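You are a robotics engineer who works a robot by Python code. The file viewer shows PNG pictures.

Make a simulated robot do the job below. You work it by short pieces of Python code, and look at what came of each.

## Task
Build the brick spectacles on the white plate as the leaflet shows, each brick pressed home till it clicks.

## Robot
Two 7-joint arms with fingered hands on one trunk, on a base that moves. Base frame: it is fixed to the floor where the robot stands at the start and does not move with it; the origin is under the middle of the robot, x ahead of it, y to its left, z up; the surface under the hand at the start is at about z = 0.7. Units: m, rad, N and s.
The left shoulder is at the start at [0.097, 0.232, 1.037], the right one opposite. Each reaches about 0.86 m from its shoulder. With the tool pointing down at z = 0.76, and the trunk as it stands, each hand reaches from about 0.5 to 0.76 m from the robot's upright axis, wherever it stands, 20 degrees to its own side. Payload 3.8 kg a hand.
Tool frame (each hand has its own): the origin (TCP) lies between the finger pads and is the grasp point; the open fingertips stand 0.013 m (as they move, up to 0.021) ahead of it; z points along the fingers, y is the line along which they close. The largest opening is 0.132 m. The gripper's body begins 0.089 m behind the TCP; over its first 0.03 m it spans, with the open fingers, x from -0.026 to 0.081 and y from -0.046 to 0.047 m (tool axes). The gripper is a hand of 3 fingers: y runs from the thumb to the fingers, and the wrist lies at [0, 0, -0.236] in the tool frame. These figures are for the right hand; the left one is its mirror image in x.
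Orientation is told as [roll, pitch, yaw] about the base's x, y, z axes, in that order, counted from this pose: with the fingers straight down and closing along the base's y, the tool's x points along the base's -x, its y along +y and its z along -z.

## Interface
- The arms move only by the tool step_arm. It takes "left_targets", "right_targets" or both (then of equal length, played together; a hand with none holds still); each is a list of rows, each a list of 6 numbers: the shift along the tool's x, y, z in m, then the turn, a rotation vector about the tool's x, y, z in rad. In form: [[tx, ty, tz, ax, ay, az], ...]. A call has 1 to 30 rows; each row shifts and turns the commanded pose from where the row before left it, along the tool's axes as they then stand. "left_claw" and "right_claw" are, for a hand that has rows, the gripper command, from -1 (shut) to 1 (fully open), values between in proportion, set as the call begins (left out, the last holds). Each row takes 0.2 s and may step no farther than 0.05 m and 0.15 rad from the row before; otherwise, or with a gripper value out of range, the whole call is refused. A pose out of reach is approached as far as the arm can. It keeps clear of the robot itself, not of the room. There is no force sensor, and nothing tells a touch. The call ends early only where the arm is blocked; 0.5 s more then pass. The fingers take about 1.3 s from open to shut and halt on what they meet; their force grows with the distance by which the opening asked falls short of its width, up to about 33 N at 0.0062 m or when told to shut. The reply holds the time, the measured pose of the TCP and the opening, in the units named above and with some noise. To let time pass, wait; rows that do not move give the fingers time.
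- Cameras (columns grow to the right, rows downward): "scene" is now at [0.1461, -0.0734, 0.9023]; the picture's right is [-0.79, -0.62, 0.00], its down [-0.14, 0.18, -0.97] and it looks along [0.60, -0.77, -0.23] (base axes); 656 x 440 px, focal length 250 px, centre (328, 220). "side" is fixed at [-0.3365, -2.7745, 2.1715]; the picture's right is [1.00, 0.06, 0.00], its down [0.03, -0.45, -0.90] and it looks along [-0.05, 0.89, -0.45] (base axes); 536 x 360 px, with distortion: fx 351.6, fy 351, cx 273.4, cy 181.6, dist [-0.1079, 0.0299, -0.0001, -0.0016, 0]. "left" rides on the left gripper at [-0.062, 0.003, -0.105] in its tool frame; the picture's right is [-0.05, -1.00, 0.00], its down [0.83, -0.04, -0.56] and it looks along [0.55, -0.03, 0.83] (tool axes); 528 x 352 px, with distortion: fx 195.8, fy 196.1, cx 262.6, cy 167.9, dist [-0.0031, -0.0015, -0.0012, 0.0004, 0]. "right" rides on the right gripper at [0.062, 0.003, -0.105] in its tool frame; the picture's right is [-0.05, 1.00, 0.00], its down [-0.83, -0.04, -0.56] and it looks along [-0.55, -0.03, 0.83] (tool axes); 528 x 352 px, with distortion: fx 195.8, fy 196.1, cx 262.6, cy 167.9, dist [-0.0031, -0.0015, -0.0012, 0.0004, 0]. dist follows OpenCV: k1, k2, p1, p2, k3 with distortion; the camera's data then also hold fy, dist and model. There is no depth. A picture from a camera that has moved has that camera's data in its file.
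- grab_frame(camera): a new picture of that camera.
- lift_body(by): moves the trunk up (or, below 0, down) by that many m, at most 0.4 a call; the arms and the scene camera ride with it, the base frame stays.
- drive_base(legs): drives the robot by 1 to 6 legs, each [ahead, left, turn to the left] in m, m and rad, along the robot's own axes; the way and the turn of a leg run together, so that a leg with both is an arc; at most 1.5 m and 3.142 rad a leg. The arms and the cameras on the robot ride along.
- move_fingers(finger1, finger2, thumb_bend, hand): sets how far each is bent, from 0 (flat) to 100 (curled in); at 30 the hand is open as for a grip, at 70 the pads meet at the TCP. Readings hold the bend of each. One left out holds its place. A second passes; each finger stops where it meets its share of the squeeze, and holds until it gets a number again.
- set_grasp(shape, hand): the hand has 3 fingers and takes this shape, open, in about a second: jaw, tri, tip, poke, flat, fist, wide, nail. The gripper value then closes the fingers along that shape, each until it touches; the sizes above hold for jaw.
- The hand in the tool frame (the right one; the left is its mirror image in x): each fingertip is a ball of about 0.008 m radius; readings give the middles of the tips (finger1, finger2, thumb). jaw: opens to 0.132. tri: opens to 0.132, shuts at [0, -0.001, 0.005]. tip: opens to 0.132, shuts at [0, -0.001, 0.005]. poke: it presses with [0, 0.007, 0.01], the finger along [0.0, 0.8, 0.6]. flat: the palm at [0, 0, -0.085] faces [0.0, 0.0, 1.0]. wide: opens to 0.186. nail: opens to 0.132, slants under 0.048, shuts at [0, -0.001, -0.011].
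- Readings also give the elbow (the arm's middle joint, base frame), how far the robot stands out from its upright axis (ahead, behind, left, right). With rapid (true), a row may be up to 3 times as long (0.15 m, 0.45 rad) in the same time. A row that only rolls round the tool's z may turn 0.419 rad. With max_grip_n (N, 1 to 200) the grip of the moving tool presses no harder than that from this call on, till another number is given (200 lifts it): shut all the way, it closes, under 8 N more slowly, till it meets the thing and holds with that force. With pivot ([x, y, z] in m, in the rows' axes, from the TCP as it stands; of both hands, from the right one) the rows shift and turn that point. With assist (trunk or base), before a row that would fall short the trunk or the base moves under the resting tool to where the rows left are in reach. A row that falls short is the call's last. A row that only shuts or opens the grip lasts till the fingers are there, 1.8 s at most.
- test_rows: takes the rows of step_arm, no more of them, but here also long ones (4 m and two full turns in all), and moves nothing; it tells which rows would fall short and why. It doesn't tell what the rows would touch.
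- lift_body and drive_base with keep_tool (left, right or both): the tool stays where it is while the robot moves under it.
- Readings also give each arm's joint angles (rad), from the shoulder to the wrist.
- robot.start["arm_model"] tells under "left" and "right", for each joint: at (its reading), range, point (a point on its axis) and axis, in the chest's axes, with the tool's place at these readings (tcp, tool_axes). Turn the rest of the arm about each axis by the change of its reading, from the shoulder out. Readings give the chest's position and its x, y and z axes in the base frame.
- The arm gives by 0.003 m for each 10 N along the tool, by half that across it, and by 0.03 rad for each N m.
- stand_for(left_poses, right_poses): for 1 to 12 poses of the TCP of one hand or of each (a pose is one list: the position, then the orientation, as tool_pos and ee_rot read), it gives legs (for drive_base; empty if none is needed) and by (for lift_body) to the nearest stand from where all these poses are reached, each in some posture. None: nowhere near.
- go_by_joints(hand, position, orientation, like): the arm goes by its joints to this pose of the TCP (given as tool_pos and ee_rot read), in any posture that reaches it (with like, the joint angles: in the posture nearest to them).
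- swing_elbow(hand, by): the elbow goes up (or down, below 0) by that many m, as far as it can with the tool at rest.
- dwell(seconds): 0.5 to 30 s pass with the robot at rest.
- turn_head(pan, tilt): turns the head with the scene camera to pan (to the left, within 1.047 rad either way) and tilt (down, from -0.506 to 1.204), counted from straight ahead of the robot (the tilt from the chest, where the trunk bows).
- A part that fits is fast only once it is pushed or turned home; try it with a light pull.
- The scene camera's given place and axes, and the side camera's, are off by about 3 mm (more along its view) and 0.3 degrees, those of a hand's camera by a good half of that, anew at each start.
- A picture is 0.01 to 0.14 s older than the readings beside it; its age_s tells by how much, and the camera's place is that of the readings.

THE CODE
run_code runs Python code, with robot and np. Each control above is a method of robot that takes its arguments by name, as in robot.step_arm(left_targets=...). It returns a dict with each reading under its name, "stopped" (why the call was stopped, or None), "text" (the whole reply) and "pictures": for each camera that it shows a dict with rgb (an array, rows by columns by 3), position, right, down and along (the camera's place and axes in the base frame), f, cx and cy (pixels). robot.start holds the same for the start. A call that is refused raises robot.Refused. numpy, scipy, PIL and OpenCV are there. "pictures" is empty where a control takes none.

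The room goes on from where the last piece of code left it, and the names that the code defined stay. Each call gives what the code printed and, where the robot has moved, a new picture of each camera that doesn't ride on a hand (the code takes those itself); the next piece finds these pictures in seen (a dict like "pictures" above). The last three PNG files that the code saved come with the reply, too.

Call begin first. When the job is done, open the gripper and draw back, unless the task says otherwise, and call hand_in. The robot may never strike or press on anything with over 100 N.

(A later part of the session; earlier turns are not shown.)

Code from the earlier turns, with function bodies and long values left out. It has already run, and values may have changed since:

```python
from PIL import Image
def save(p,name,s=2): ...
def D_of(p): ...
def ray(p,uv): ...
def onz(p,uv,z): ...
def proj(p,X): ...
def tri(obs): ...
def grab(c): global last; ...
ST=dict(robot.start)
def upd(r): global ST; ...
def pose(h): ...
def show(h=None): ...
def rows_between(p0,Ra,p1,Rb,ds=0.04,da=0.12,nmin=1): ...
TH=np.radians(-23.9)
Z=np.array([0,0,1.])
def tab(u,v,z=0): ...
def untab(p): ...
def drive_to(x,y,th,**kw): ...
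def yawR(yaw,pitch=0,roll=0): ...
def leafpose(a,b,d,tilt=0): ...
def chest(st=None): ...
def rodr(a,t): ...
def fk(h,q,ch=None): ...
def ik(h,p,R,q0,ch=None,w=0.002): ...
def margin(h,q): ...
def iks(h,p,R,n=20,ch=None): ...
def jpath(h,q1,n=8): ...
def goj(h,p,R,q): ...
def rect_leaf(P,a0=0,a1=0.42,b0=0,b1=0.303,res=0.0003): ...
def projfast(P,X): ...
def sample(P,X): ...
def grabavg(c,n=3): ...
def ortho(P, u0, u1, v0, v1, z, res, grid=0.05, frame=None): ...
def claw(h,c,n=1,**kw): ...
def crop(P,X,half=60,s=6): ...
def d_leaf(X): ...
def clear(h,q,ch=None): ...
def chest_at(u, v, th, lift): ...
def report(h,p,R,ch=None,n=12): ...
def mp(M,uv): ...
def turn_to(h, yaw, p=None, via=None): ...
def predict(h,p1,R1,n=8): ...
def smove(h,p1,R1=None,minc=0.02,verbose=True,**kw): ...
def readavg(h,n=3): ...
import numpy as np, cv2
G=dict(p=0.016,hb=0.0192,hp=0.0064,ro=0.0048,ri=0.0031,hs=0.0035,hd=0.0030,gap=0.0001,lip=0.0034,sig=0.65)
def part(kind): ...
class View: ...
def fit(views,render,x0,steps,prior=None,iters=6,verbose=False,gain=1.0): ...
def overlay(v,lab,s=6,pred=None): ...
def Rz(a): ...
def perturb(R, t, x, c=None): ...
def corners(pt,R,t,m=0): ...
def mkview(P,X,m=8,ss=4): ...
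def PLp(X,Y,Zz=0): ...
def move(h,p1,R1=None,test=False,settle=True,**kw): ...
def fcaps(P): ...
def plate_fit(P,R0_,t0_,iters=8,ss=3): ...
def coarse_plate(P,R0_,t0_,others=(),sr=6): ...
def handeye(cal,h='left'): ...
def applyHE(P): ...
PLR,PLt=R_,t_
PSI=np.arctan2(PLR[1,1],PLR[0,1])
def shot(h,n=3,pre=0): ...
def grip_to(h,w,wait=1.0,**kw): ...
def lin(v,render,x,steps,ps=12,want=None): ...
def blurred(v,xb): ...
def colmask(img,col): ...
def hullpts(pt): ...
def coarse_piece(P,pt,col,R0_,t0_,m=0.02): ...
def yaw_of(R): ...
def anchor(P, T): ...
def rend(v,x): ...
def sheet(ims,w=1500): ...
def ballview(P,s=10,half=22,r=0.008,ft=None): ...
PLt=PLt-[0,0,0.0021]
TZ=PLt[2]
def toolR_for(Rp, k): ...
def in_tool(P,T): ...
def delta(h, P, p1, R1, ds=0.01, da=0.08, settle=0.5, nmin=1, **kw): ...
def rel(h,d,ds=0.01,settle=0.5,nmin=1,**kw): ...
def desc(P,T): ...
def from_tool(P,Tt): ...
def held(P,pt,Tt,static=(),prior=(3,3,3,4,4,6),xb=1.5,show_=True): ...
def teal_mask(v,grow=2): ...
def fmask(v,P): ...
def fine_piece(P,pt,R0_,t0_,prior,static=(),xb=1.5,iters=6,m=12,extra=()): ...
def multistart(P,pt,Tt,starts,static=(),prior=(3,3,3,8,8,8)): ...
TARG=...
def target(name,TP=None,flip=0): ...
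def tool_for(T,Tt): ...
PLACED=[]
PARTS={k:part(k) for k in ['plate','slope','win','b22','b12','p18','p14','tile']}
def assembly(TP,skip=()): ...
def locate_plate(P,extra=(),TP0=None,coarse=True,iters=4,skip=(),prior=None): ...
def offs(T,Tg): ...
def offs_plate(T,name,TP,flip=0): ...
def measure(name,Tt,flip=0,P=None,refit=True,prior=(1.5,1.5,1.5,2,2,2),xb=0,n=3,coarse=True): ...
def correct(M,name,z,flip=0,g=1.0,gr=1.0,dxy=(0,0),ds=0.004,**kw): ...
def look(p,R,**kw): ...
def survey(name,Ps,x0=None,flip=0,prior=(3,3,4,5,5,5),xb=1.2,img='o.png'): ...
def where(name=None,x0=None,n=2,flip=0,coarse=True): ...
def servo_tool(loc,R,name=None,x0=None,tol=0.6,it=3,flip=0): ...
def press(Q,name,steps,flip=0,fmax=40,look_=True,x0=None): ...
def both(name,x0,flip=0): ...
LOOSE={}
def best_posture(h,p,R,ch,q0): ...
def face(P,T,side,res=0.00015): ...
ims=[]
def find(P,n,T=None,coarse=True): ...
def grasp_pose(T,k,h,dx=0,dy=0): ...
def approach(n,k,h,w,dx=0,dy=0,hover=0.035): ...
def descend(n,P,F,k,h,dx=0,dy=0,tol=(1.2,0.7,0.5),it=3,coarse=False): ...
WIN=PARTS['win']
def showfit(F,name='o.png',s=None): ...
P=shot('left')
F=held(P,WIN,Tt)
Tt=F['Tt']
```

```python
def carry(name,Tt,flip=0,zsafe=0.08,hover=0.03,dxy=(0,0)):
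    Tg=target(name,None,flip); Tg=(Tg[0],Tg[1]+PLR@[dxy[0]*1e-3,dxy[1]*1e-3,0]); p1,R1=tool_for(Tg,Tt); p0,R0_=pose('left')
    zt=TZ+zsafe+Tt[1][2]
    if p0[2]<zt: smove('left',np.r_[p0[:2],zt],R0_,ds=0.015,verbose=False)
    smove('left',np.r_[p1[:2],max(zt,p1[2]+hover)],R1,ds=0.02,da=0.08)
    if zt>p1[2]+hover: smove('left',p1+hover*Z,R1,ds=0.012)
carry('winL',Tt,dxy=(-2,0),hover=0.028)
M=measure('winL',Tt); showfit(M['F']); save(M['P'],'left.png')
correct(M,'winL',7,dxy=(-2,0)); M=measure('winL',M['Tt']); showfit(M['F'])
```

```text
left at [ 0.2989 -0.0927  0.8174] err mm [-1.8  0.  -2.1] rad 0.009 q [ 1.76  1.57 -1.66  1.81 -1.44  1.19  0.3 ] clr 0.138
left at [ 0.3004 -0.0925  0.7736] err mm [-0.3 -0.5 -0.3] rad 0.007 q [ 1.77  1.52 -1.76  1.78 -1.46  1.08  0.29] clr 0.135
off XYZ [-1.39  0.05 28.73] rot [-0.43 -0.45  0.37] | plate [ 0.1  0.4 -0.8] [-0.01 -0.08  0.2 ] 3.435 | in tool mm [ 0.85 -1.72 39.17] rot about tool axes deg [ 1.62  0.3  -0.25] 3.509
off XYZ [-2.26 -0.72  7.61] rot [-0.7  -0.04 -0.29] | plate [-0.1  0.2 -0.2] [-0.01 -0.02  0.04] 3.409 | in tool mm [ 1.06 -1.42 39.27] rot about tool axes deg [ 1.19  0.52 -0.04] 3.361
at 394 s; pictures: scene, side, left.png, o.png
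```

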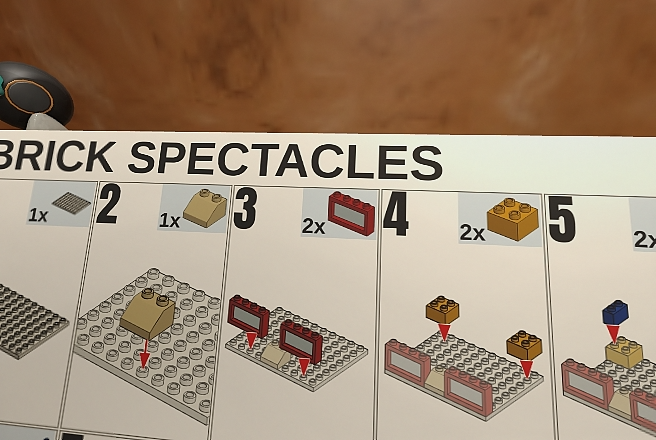

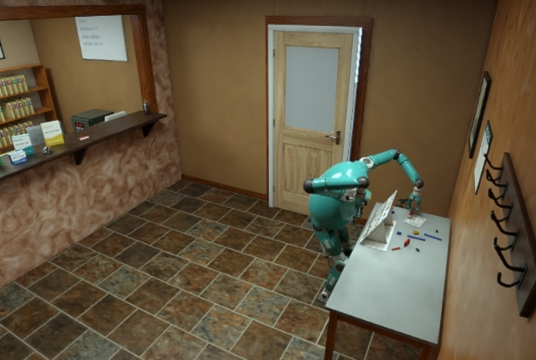

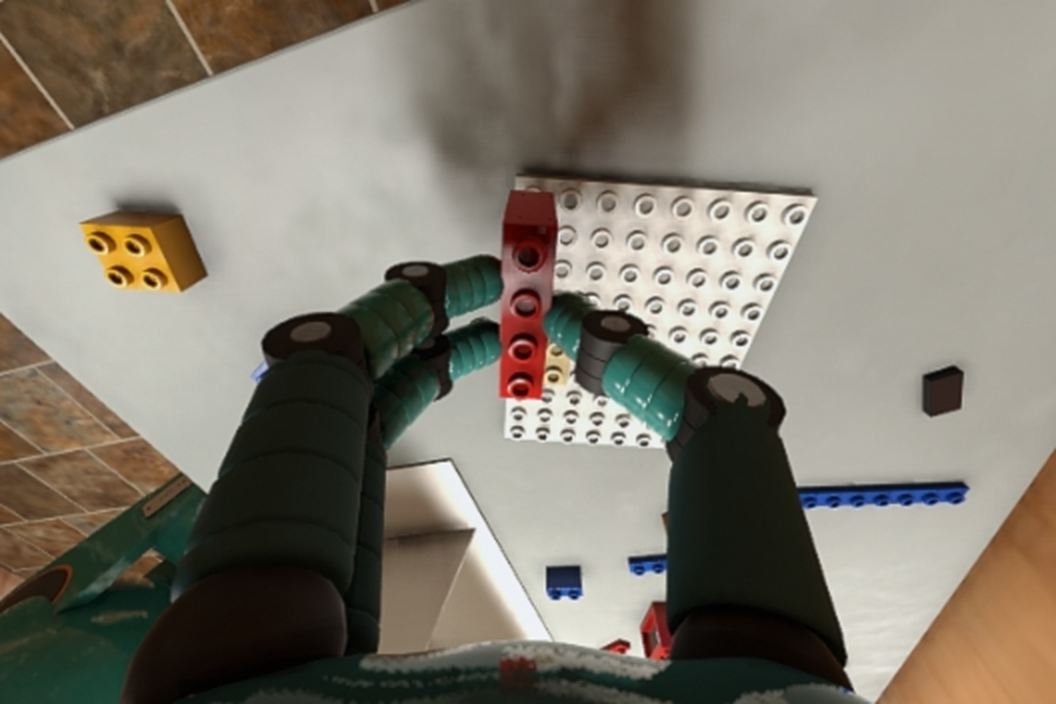

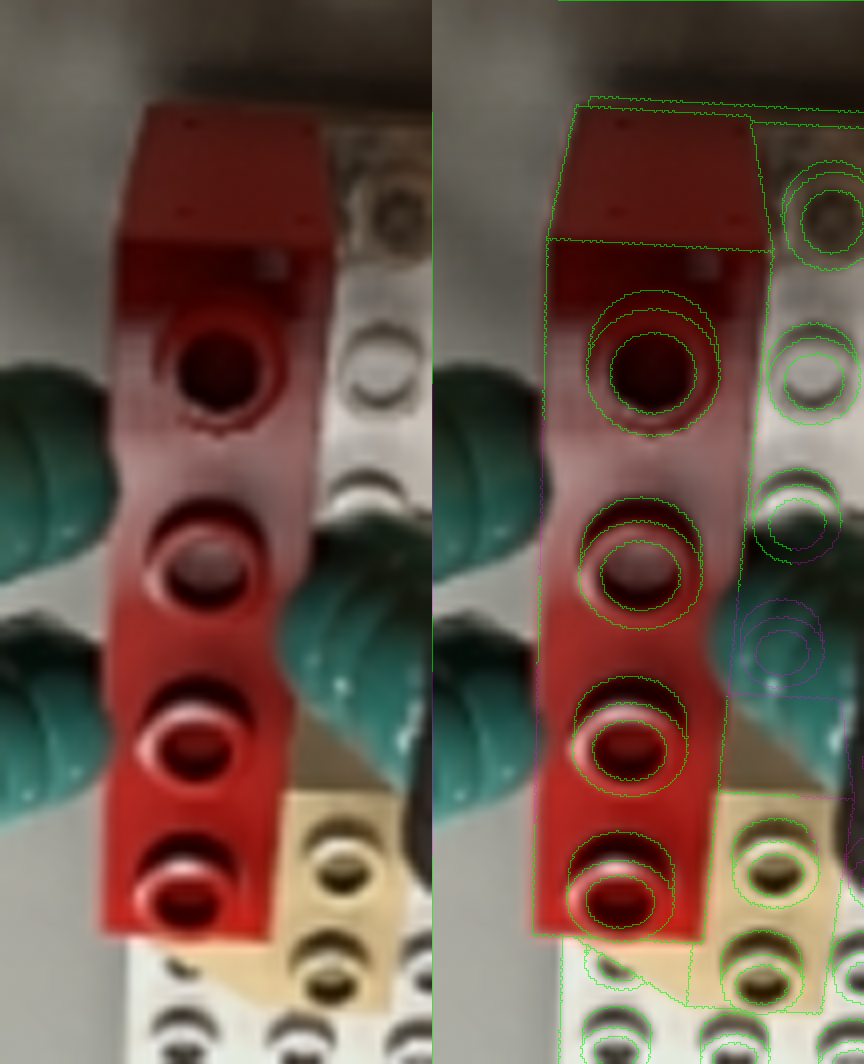

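```python
def settle_on(M,name,flip=0,zs=5.5,tol=0.45,it=5,**kw):
    for i in range(it):
        correct(M,name,zs,flip,g=0.85 if i==0 else 0.6,gr=0.8 if i==0 else 0.5); M=measure(name,M['Tt'],flip,**kw)
        L=max(PARTS[TARG[name][0]]['a'],0.016)*1000
        if np.abs(M['d'][:2]).max()<tol and abs(np.radians(M['e'][2]))*L<0.4 and abs(M['d'][2]-zs)<1.2: break
    return M
M=settle_on(M,'winL')
correct(M,'winL',3.2,g=0.5,gr=0.3); M=measure('winL',M['Tt']); showfit(M['F'])
```

```text
off XYZ [-1.07  0.15  5.08] rot [-0.52  0.22  0.19] | plate [ 0.5  1.  -0.5] [-0.05 -0.11  0.16] 3.389 | in tool mm [ 0.99 -1.2  39.25] rot about tool axes deg [ 0.86  0.45 -0.02] 3.358
off XYZ [ 0.32 -0.56  5.79] rot [-0.64  0.09 -0.3 ] | plate [-1.2 -0.1 -0.9] [ 0.01 -0.11  0.19] 3.439 | in tool mm [ 0.81 -1.06 39.04] rot about tool axes deg [0.68 0.36 0.09] 3.486
off XYZ [-0.7  -1.12  4.72] rot [-0.84  0.15 -0.37] | plate [ 0.2  0.9 -0.3] [-0.02 -0.08  0.19] 3.467 | in tool mm [ 0.7  -0.89 38.97] rot about tool axes deg [0.46 0.28 0.16] 3.433
off XYZ [-0.29 -0.29  6.3 ] rot [-0.23 -0.15  0.12] | plate [-0.5 -0.6  0.2] [ 0.04 -0.03  0.24] 3.481 | in tool mm [ 0.74 -0.88 39.02] rot about tool axes deg [0.45 0.29 0.14] 3.481
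off XYZ [ 0.05 -0.64  3.34] rot [-0.45 -0.28 -0.21] | plate [1.  1.  1.9] [ 0.01 -0.01  0.17] 3.408 | in tool mm [ 0.78 -0.69 38.89] rot about tool axes deg [0.19 0.4  0.53] 3.479
at 407 s; pictures: scene, side, o.png
```

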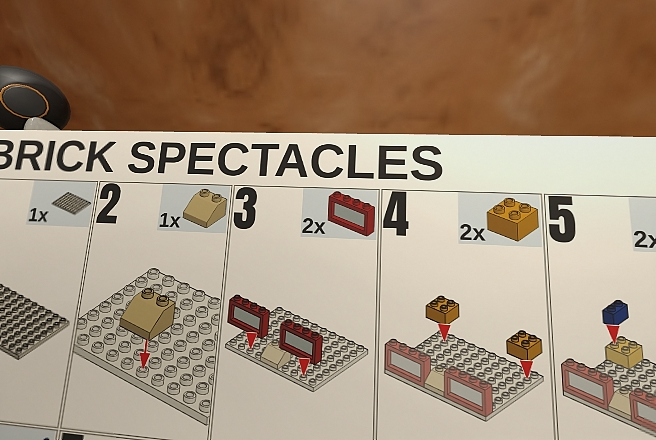

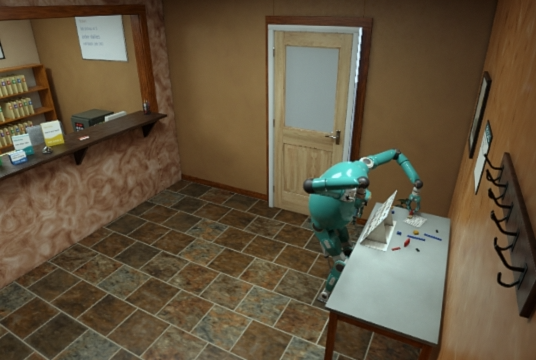

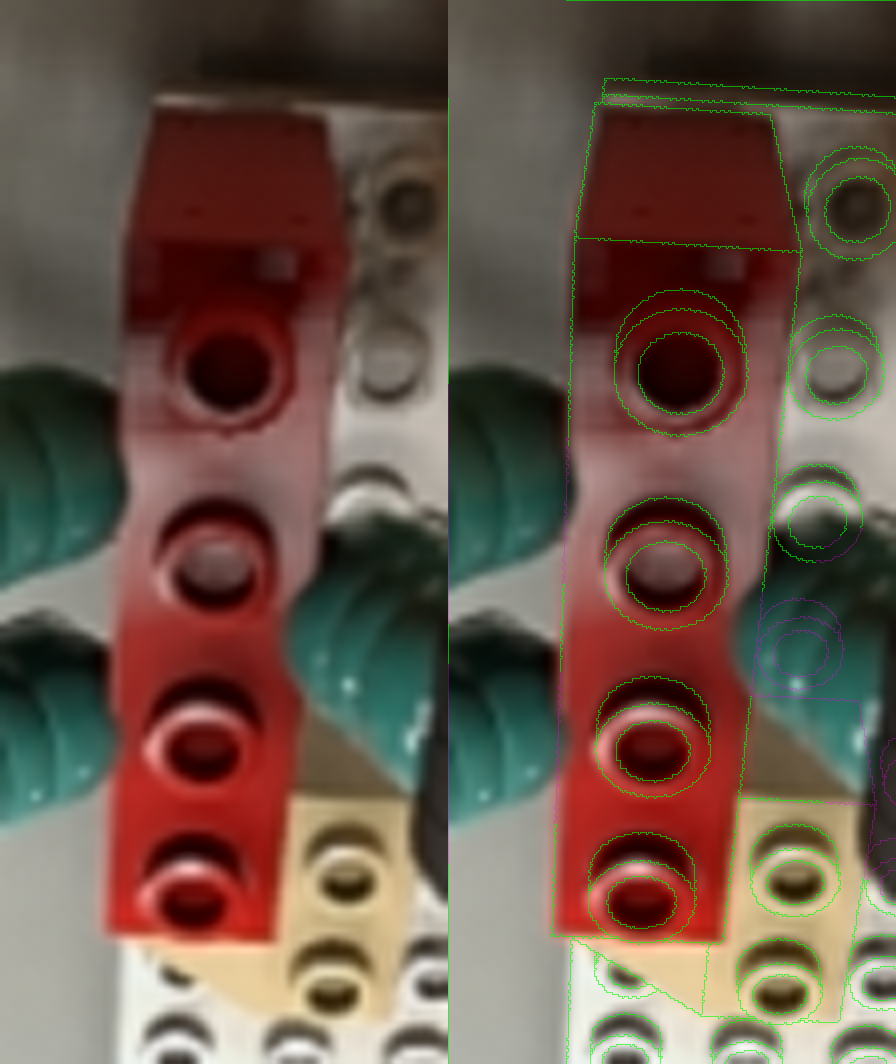

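```python
def push(M,name,steps,flip=0,g=0.5,fmax=35,**kw):
    z0=PLR.T@(anchor(M['P'],M['TP'])['tp']-PLt)*1000; cmd=0
    for s in steps:
        d=np.r_[-g*M['d'][:2],-s]*1e-3; r=rel('left',M['TP'][0]@d,ds=0.001); cmd+=s
        M=measure(name,M['Tt'],flip,n=2,**kw); z=PLR.T@(anchor(M['P'],M['TP'])['tp']-PLt)*1000; f=(cmd+z[2]-z0[2])/0.3
        print('    cmd',cmd,'tool moved',np.round(z-z0,2),'F~',round(f,1),'ft z',np.round(M['P']['ft'][:,2]*1000,1))
        if r['stopped'] or f>fmax or np.abs(M['d'][:2]).max()>1.8: break
    return M,cmd
M,cmd=push(M,'winL',[1,1.5,2,2]); showfit(M['F'])
```

```text
off XYZ [ 0.1  -0.87  3.11] rot [-0.67 -0.15 -0.18] | plate [0.9 1.  1.9] [-0.02 -0.01  0.17] 3.43 | in tool mm [ 0.68 -0.49 38.68] rot about tool axes deg [-0.06  0.27  0.5 ] 3.51
    cmd 1 tool moved [ 0.15 -0.05 -0.44] F~ 1.9 ft z [4.4 4.7 4.5]
off XYZ [ 0.11 -0.28  2.69] rot [-1.16 -0.12 -0.13] | plate [-1.   1.5 -0.5] [ 0.03 -0.05  0.15] 3.406 | in tool mm [ 0.75 -0.28 38.49] rot about tool axes deg [-0.5   0.29  0.48] 3.435
    cmd 2.5 tool moved [ 0.11  0.78 -1.06] F~ 4.8 ft z [4.4 4.7 4.5]
off XYZ [ 0.11 -0.26  2.5 ] rot [-1.61  0.21 -0.1 ] | plate [-1.   1.5 -0.4] [ 0.04 -0.11  0.12] 3.403 | in tool mm [ 0.53  0.01 38.22] rot about tool axes deg [-0.99 -0.02  0.47] 3.405
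    cmd 4.5 tool moved [ 0.36  1.06 -1.52] F~ 9.9 ft z [4.4 4.7 4.5]
off XYZ [0.07 0.34 2.28] rot [-2.14 -0.2   0.07] | plate [ 0.2 -0.1  1.5] [ 0.17 -0.18  0.08] 3.407 | in tool mm [ 0.75  0.16 37.71] rot about tool axes deg [-1.57  0.43  0.34] 3.348
    cmd 6.5 tool moved [ 0.13  1.77 -2.25] F~ 14.2 ft z [4.4 4.6 4.5]
at 416 s; pictures: scene, side, o.png
```

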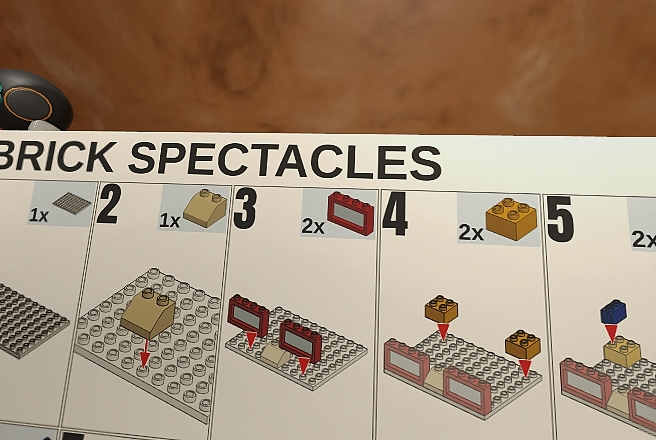

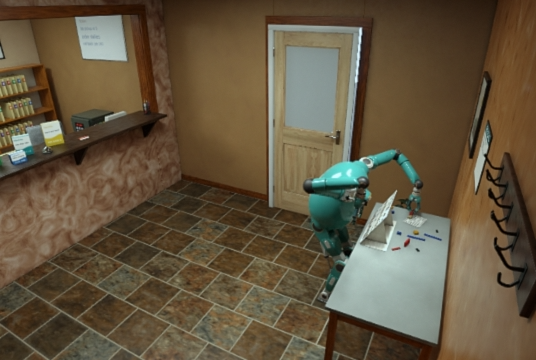

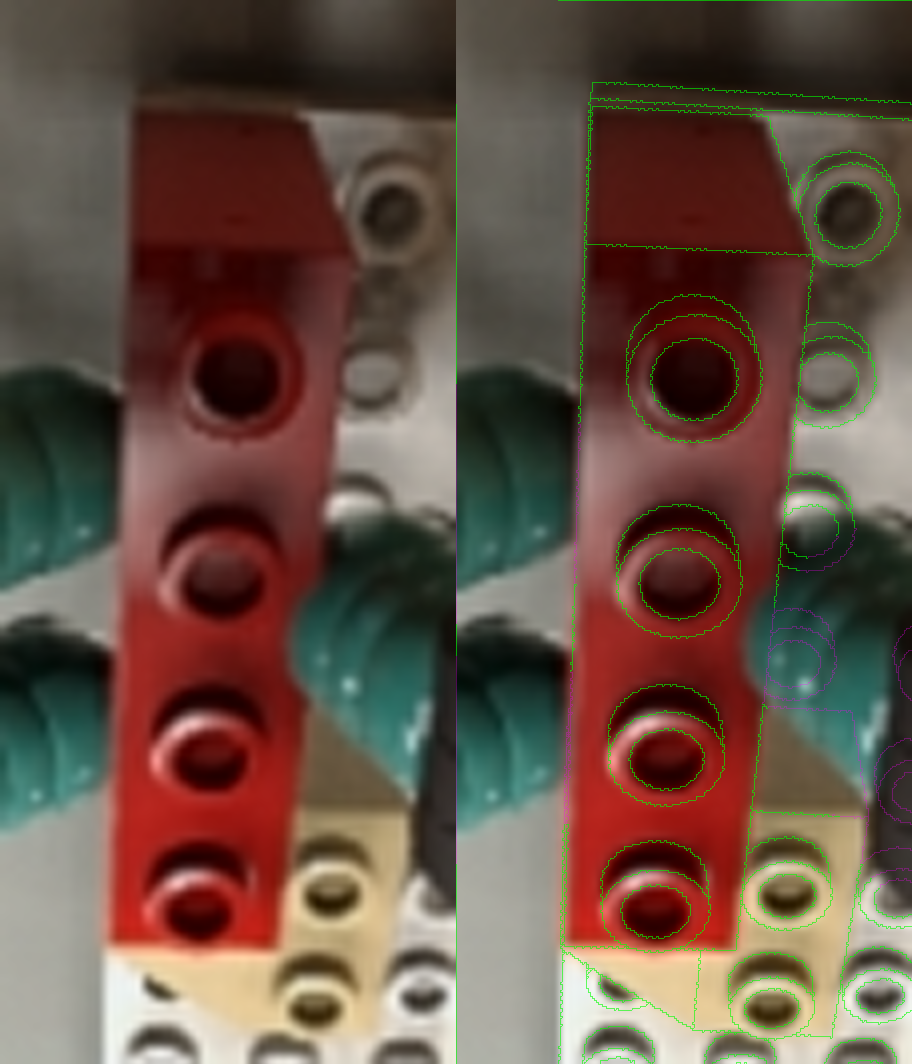

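```python
rel('left',PLR@[0,-0.001,0])
M,cmd2=push(M,'winL',[2,2],g=0); showfit(M['F'])
```

```text
off XYZ [ 0.05 -0.42  0.12] rot [-1.71 -0.41 -0.19] | plate [-0.2  1.3 -0.1] [ 0.01 -0.15  0.15] 3.432 | in tool mm [ 0.95  0.11 37.76] rot about tool axes deg [-1.36  0.72  0.59] 3.378
    cmd 2 tool moved [-0.18 -0.95 -2.11] F~ -0.4 ft z [4.4 4.6 4.5]
off XYZ [-0.04 -0.62 -0.3 ] rot [-1.34  0.23 -0.26] | plate [-0.8  0.9  1.1] [-0.04 -0.11  0.12] 3.417 | in tool mm [ 0.49  0.25 37.33] rot about tool axes deg [-1.03  0.07  0.69] 3.344
    cmd 4 tool moved [ 0.19 -1.05 -2.96] F~ 3.5 ft z [4.4 4.9 2.4]
at 421 s; pictures: scene, side, o.png
```

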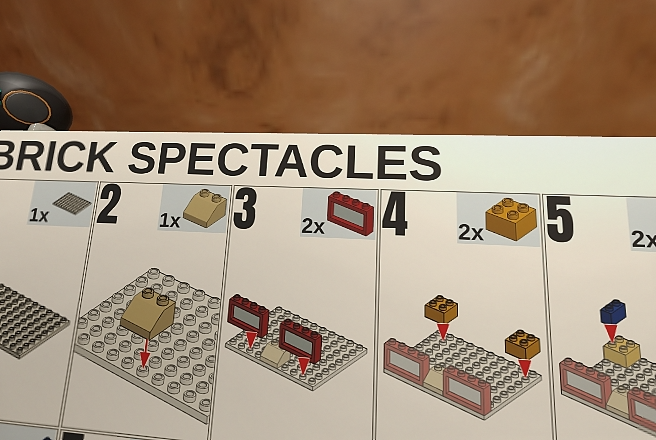

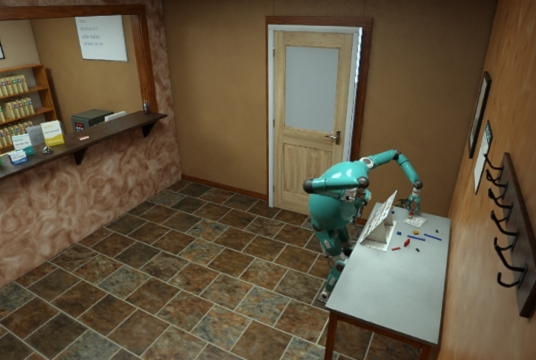

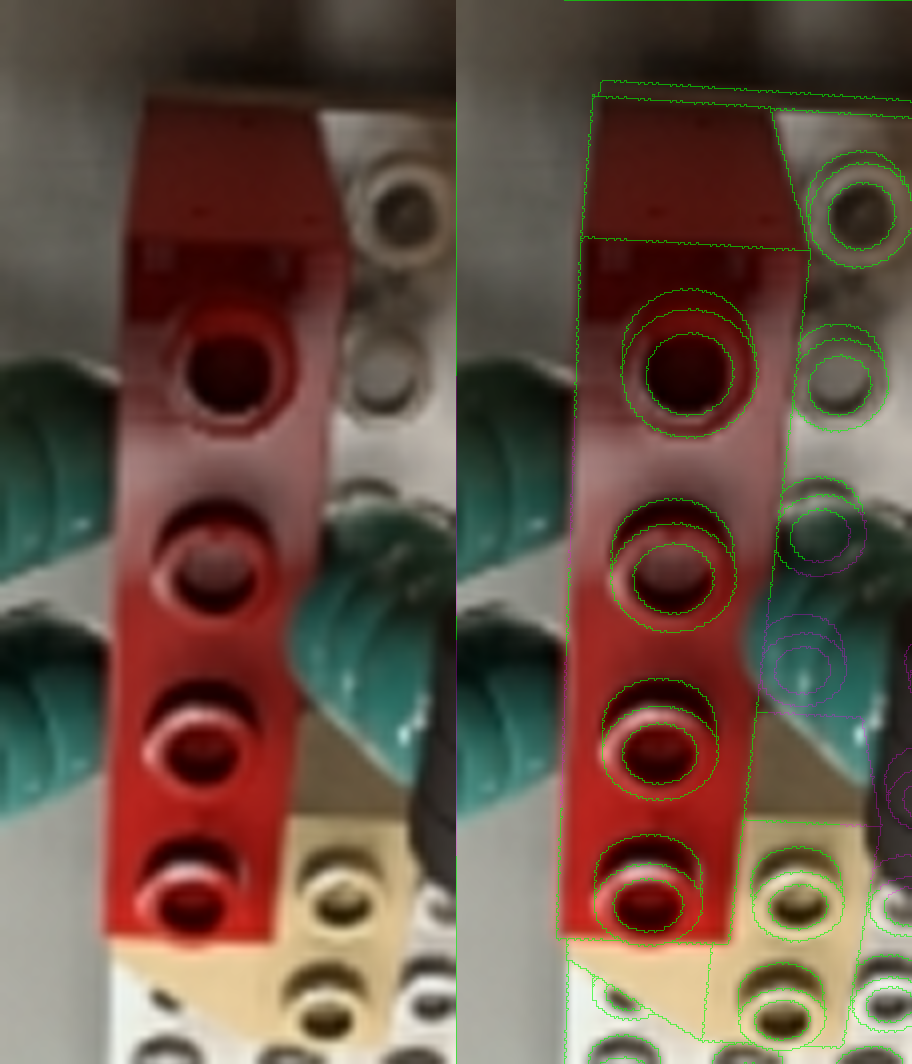

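```python
rel('left',[0,0,0.0053],ds=0.002); M=measure('winL',M['Tt'],n=2)
claw('left',-1,max_grip_n=6)
rel('left',[0,0,0.002],ds=0.001); M=measure('winL',M['Tt'],n=2)
rel('left',[0,0,0.001],ds=0.001); M=measure('winL',M['Tt'],n=2)
rel('left',[0,0,-0.003],ds=0.001)
grip_to('left',0.035)
rel('left',[0,0,0.025],ds=0.008); grip_to('left',0.08)
Pa=shot('left'); F=survey('winL',[Pa],[0,0,0])
```

```text
off XYZ [-0.04 -0.92 -0.15] rot [-1.72  0.18 -0.29] | plate [ 1.3 -0.1  0.7] [ 0.08 -0.03  0.05] 3.367 | in tool mm [ 0.4   0.38 38.27] rot about tool axes deg [-1.24  0.07  0.68] 3.294
off XYZ [-0.01 -1.03 -0.24] rot [-1.89  0.23 -0.24] | plate [0.6 1.6 0. ] [ 0.02 -0.19  0.15] 3.384 | in tool mm [ 0.46  0.46 38.97] rot about tool axes deg [-1.41  0.01  0.59] 3.355
off XYZ [-0.21 -1.03 -0.1 ] rot [-1.87  0.4  -0.22] | plate [0.4 0.3 0.6] [0.03 0.13 0.08] 3.451 | in tool mm [ 0.09  0.52 39.14] rot about tool axes deg [-1.38 -0.48  0.63] 3.439
plate [-0.9  0.4  0.4] [ 0.02 -0.09  0.1 ] 3.474
winL off XYZ [ 0.12 -0.05 -0.75] rot [-0.54  0.42 -0.03] sd [0.09 0.04 0.11 0.07 0.1  0.06] 3.408
at 438 s; pictures: scene, side, o.png
```

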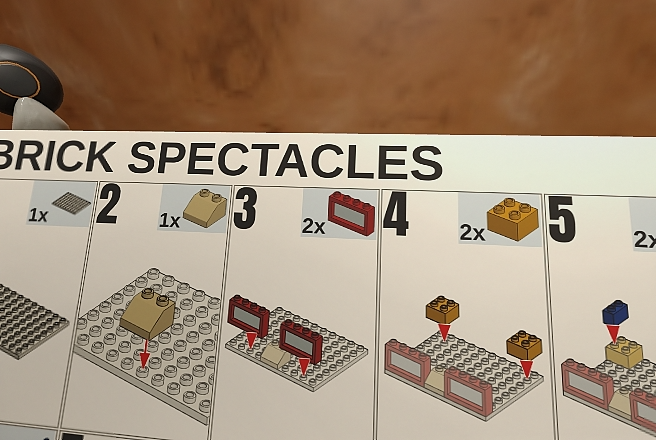

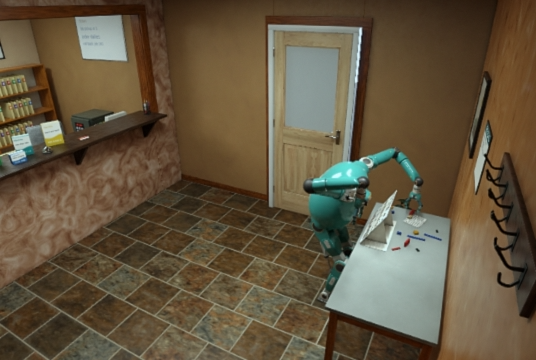

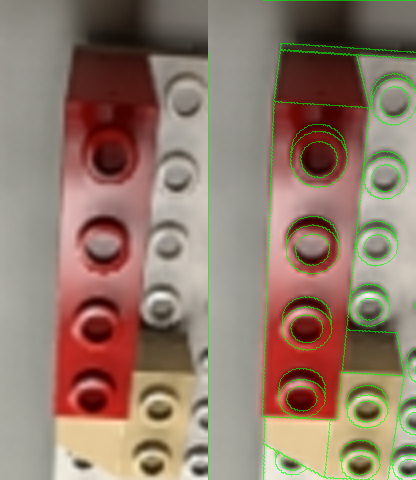

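```python
def pulltest(name,R,loc,w,flip=0,f=4,steps=(2,1.5,1.5),x0=(0,0,0)):
    loc=np.array(loc,float)
    smove('left',PLp(*(loc*1e-3))+0.02*Z,R,ds=0.01,verbose=False); grip_to('left',w)
    smove('left',PLp(*(loc*1e-3))+0.004*Z,R,ds=0.005,verbose=False)
    Q=servo_tool(loc,R,name,list(x0),flip=flip)
    claw('left',-1,max_grip_n=f); upd(robot.dwell(seconds=1.5)); print('w',ST['left_width'])
    F=both(name,list(x0),flip); tot=0
    for s in steps:
        rel('left',[0,0,s*1e-3],ds=0.001); tot+=s; F=both(name,[0,0,F['d'][2]],flip)
        if F['d'][2]>1.5: break
    rel('left',[0,0,-tot*1e-3],ds=0.001); grip_to('left',w); rel('left',[0,0,0.025],ds=0.008)
pulltest('winL',yawR(PSI+np.pi/2),[-48,-56,46],0.035)
```

```text
tool at [-48.15 -54.85  50.21] err [-0.15  1.15  4.21] cost 3.505
tool at [-47.75 -55.76  46.17] err [0.25 0.24 0.17] cost 3.438
w 0.0117
tool [-47.71 -55.29  46.15] reading z 0.7461 plate [ 1.  -0.5 -0.1] [ 0.04 -0.11  0.45]
winL off XYZ [-0.19 -0.59 -0.17] rot [-1.28  0.39 -0.32] sd [0.09 0.04 0.09 0.07 0.08 0.07] 3.33
tool [-47.75 -55.37  46.3 ] reading z 0.7477 plate [-0.6  1.4  0.7] [-0.13  0.4   0.85]
winL off XYZ [-0.01 -0.49 -0.17] rot [-1.14  0.17 -0.31] sd [0.07 0.04 0.09 0.07 0.08 0.07] 3.336
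tool [-47.78 -55.43  46.24] reading z 0.7494 plate [-2.  -1.   1.9] [-0.41  0.88  1.32]
winL off XYZ [-0.02 -0.59 -0.21] rot [-1.26  0.15 -0.4 ] sd [0.06 0.04 0.08 0.09 0.07 0.05] 3.344
tool [-47.81 -55.49  46.28] reading z 0.7496 plate [-2.1  0.4  1.4] [-0.71  1.25  1.36]
winL off XYZ [ 0.03 -0.55 -0.3 ] rot [-1.17  0.18 -0.35] sd [0.11 0.04 0.11 0.07 0.1  0.06] 3.277
at 464 s; pictures: scene, side, o.png
```

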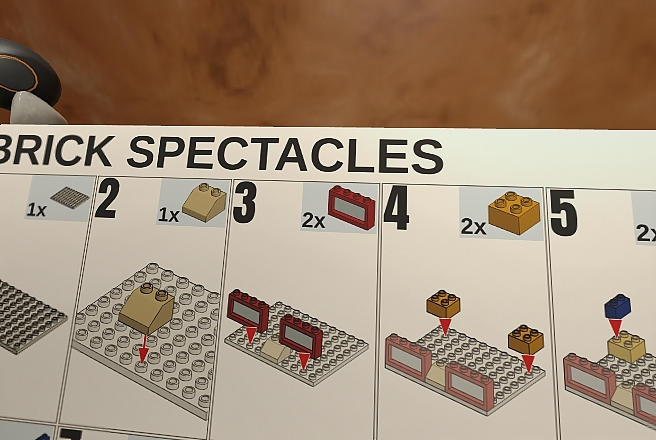

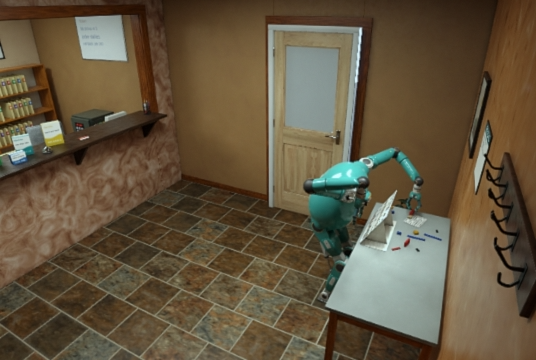

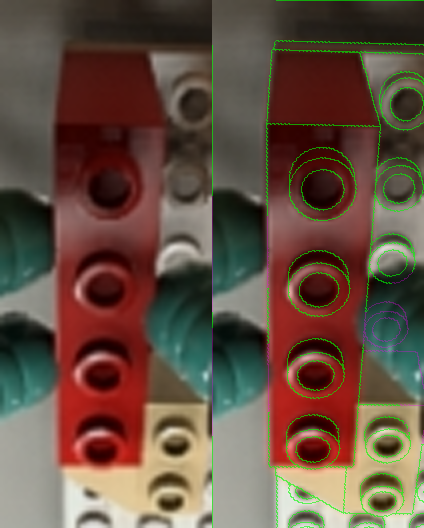

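```python
PLACED.append('winL'); PL_START=(PLR.copy(),PLt.copy())
def update_plate(P=None,big=False):
    global PLR,PLt,PSI
    P=P or shot('left'); FP=locate_plate(P); FP=locate_plate(P,TP0=FP['T'],coarse=big,iters=3); d,e=offs(FP['T'],(PLR,PLt)); print('plate moved',np.round(d,1),np.round(e,2),'cost',FP['cost'])
    PLR=Rz(yaw_of(FP['T'][0])); PLt=np.r_[FP['T'][1][:2],TZ]; PSI=yaw_of(PLR)+np.pi/2; return FP
grip_to('left',0.1)
Pa=look(PLp(0,-0.01,0.10),yawR(PSI+np.pi/2)); FP=update_plate(Pa); Image.fromarray(overlay(FP['v'],FP['lab'],6)[1]).save('p.png')
smove('left',tab(0.35,-0.35,0.83),ds=0.025)
P,F=approach('winB',0,0.0397,0.036); print(clear('left',ST['left_joint angles']))
```

```text
plate moved [-0.7  0.7 -0.1] [-0.08 -0.23  1.57] cost 3.211
left at [ 0.3507 -0.35    0.8316] err mm [ 0.6 -0.3  1.6] rad 0.0 q [ 2.    0.97 -1.66  1.7  -1.44  1.25  0.81] clr 0.092
left at [ 0.324  -0.5123  0.7753] err mm [-1.2  0.1  0.7] rad 0.007 q [ 1.97  0.5  -1.66  1.44 -1.49  1.21  1.05] clr 0.057
winB iou err 0.63 at [ 0.3145 -0.541   0.7007] -106.8 moved mm [-21.6 -22.4   0.8] cost 3.173 | in tool mm [29.83  1.13 75.03] rot about tool axes deg [-0.05 -0.34  0.05]
{'upper': 0.084, 'fore': 0.097, 'hand': 0.09, 'cam': 0.134, 'fing': 0.057}
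at 481 s; pictures: scene, side, p.png, o1.png
```

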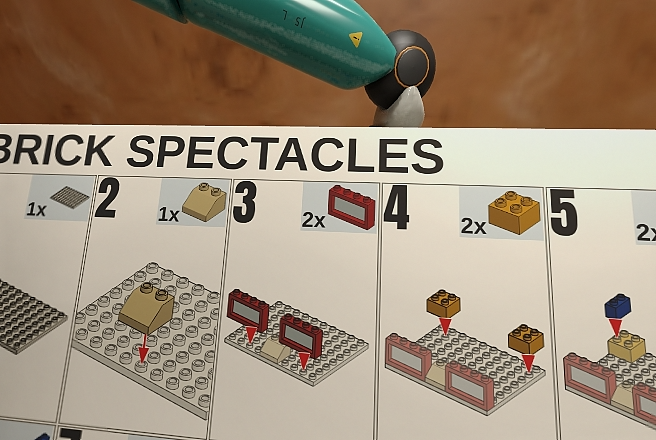

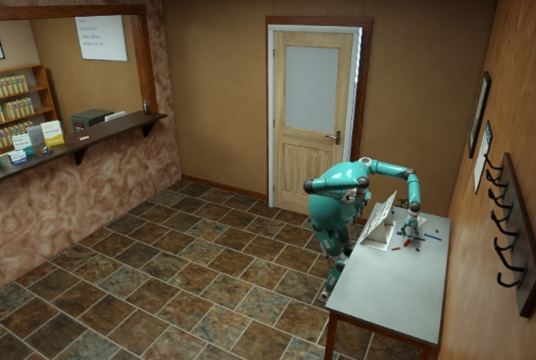

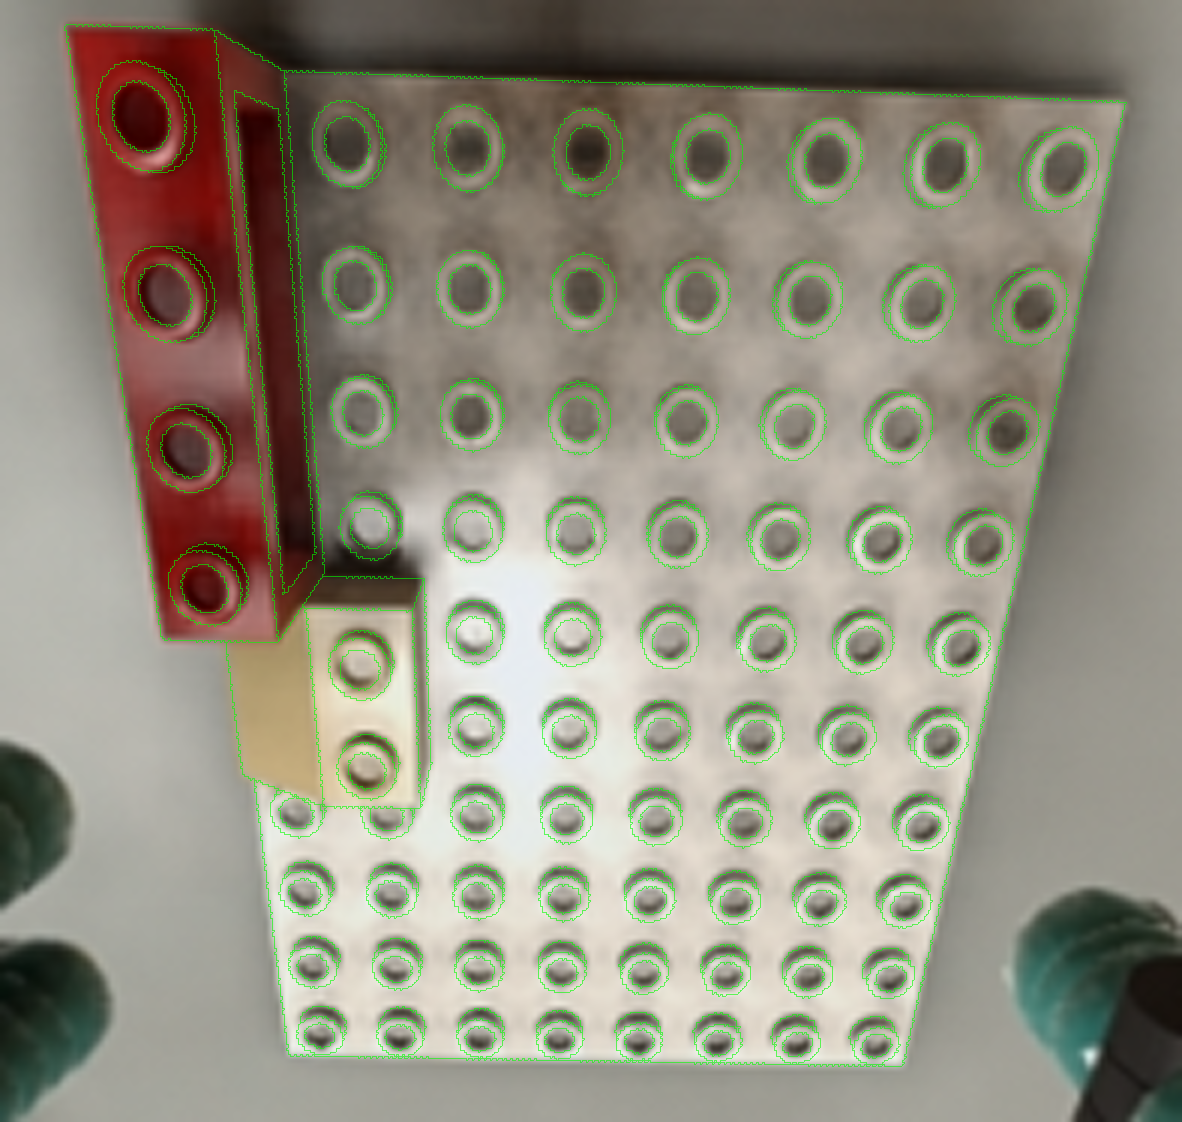

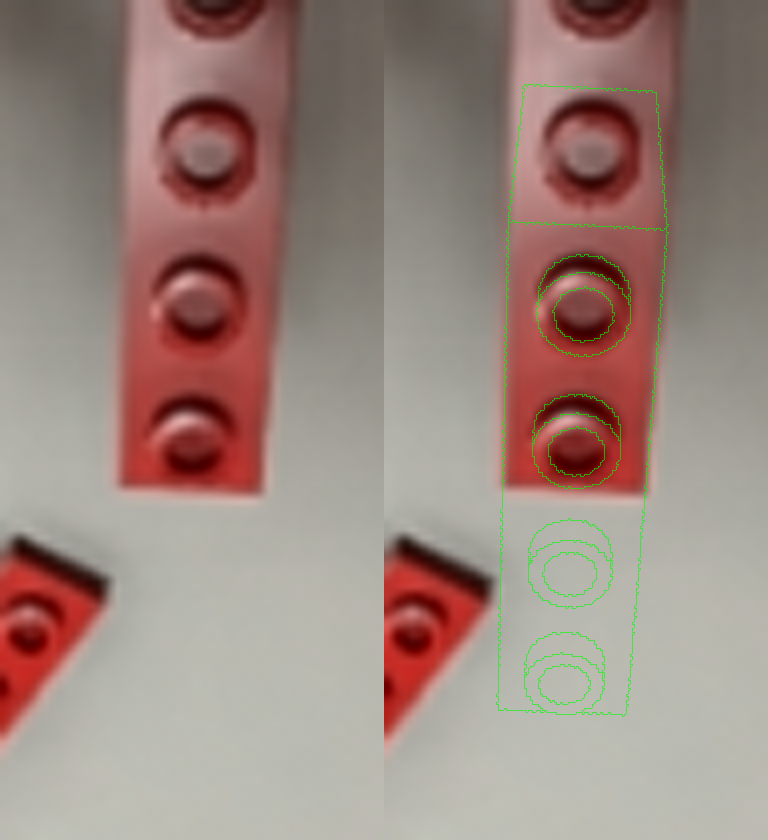

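```python
LOOSE['winB']=('win','red',(Rz(TH+np.radians(-106.6)),tab(0.3245,-0.5115,TZ)))
F=find(P,'winB',coarse=False); F=find(P,'winB',coarse=False); showfit(F,'o1.png')
assert abs(in_tool(P,F['T'])[1][0])<0.004
P,F=descend('winB',P,F,0,0.0397)
```

```text
winB iou err 0 at [ 0.3237 -0.5104  0.7004] -106.6 moved mm [-0.3  1.4  0.2] cost 2.892 | in tool mm [-2.19  1.11 75.05] rot about tool axes deg [-0.08 -0.45 -0.16]
winB iou err 0 at [ 0.3237 -0.5104  0.7005] -106.5 moved mm [ 0.1 -0.   0. ] cost 2.853 | in tool mm [-2.23  1.06 75.02] rot about tool axes deg [-0.   -0.48 -0.17]
winB iou err 0 at [ 0.3256 -0.5101  0.7001] -106.4 moved mm [ 1.8 -0.5 -0.4] cost 2.685 | in tool mm [ 0.36 -0.59 39.34] rot about tool axes deg [ 0.31  0.12 -0.15]
left over [ 0.24 -0.51 -0.36]
at 485 s; pictures: scene, side, o1.png, o.png
```

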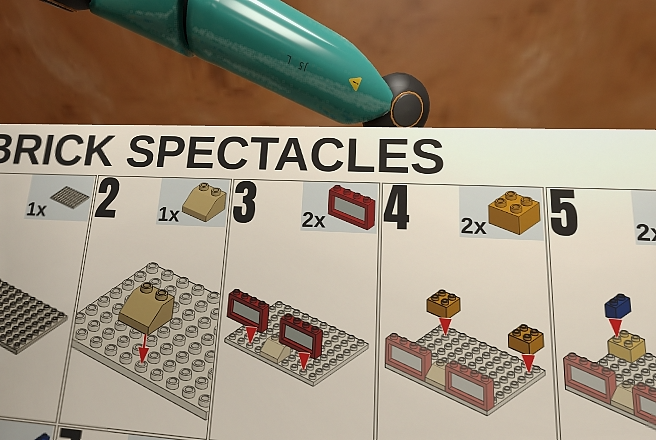

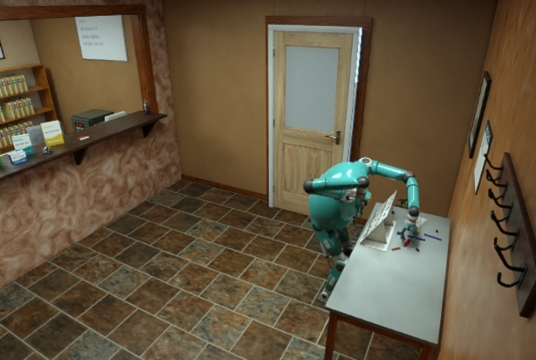

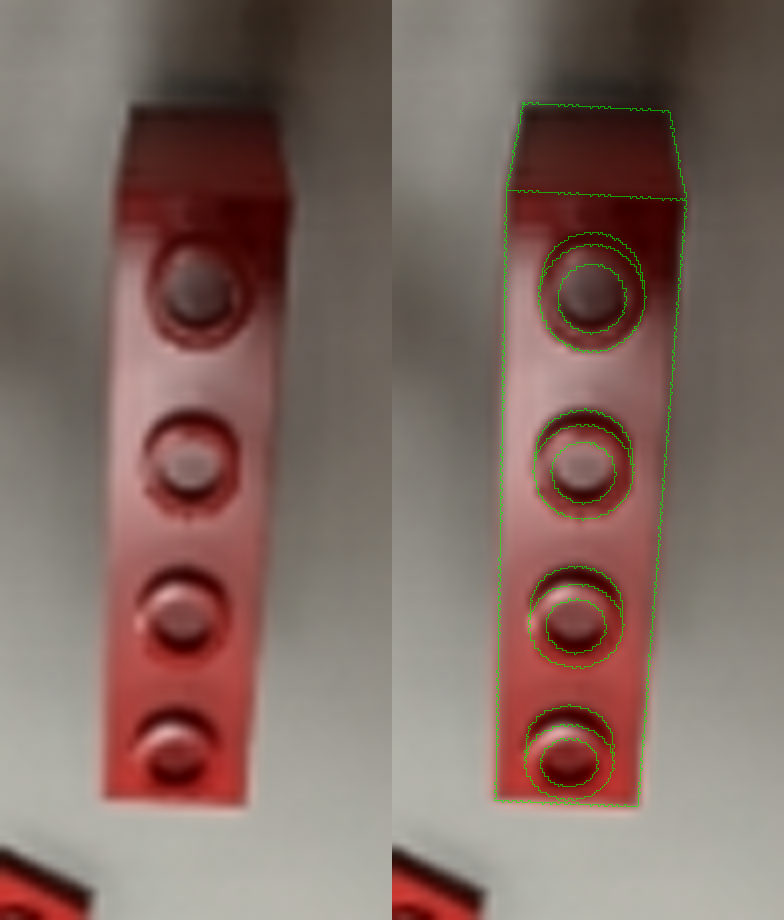

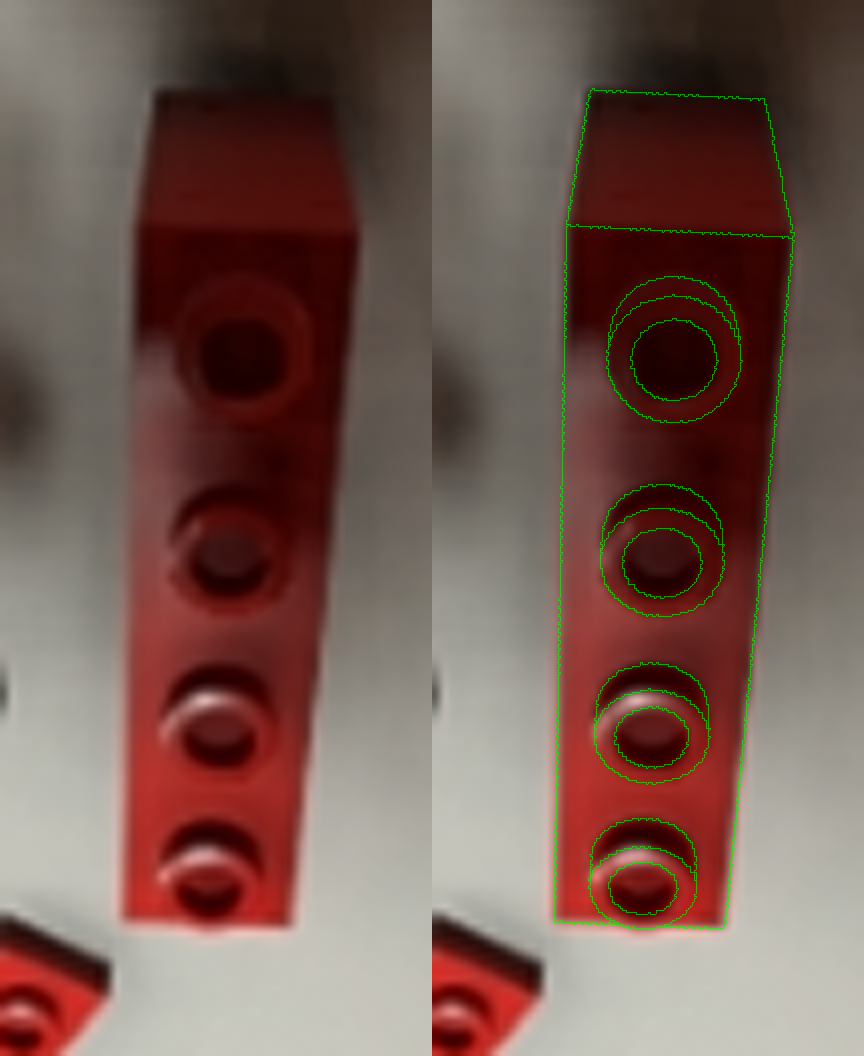

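```python
def close_lift(pt,Tt,f1=5,f2=15,lift=0.03):
    claw('left',-1,max_grip_n=f1); upd(robot.dwell(seconds=1.0)); print('w',ST['left_width'])
    if f2: claw('left',-1,max_grip_n=f2); upd(robot.dwell(seconds=0.5))
    P=shot('left'); F=held(P,pt,Tt); Tt=F['Tt']
    rel('left',[0,0,lift],ds=0.008)
    P=shot('left'); print(P['w'],P['ft'].ravel()); F=held(P,pt,Tt); return F['Tt']
Tt=close_lift(WIN,in_tool(P,F['T']))
assert abs(Tt[1][2]-0.039)<0.002
carry('winR',Tt,dxy=(2,0),hover=0.028)
M=measure('winR',Tt); save(M['P'],'left.png')
correct(M,'winR',7.5,dxy=(1.8,0)); M=measure('winR',M['Tt']); showfit(M['F'])
```

```text
w 0.0121
in tool mm [ 0.29 -2.39 38.3 ] rot about tool axes deg [ 1.52  0.4  -0.56] sd [0.11 0.04 0.12 0.07 0.1  0.07] cost 2.895
0.0123 [-0.012   0.0121  0.0051  0.0122  0.0122  0.0053  0.0003 -0.0149  0.0042]
in tool mm [ 0.36 -3.36 38.31] rot about tool axes deg [ 3.02  0.46 -0.67] sd [0.11 0.03 0.12 0.06 0.11 0.06] cost 2.966
Traceback (most recent call last):
  File "code73", line 10, in <module>
    carry('winR',Tt,dxy=(2,0),hover=0.028)
    ~~~~~^^^^^^^^^^^^^^^^^^^^^^^^^^^^^^^^^
  File "code65", line 6, in carry
    smove('left',np.r_[p1[:2],max(zt,p1[2]+hover)],R1,ds=0.02,da=0.08)
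    ~~~~~^^^^^^^^^^^^^^^^^^^^^^^^^^^^^^^^^^^^^^^^^^^^^^^^^^^^^^^^^^^^^
  File "code23", line 11, in smove
    if min(w.values())<minc or ee>0.02: raise RuntimeError(f'unsafe {w} {mm} {ee} {q}')
                                        ^^^^^^^^^^^^^^^^^^^^^^^^^^^^^^^^^^^^^^^^^^^^^^^
RuntimeError: unsafe {'upper': 0.112, 'fore': 0.094, 'hand': 0.052, 'cam': 0.107, 'fing': 0.019} 0.48345754925808615 1.282247257528495e-06 [ 1.9311  1.4536 -1.7593  2.0298 -1.492   1.1972  0.6519]
at 495 s; pictures: scene, side, o.png
```

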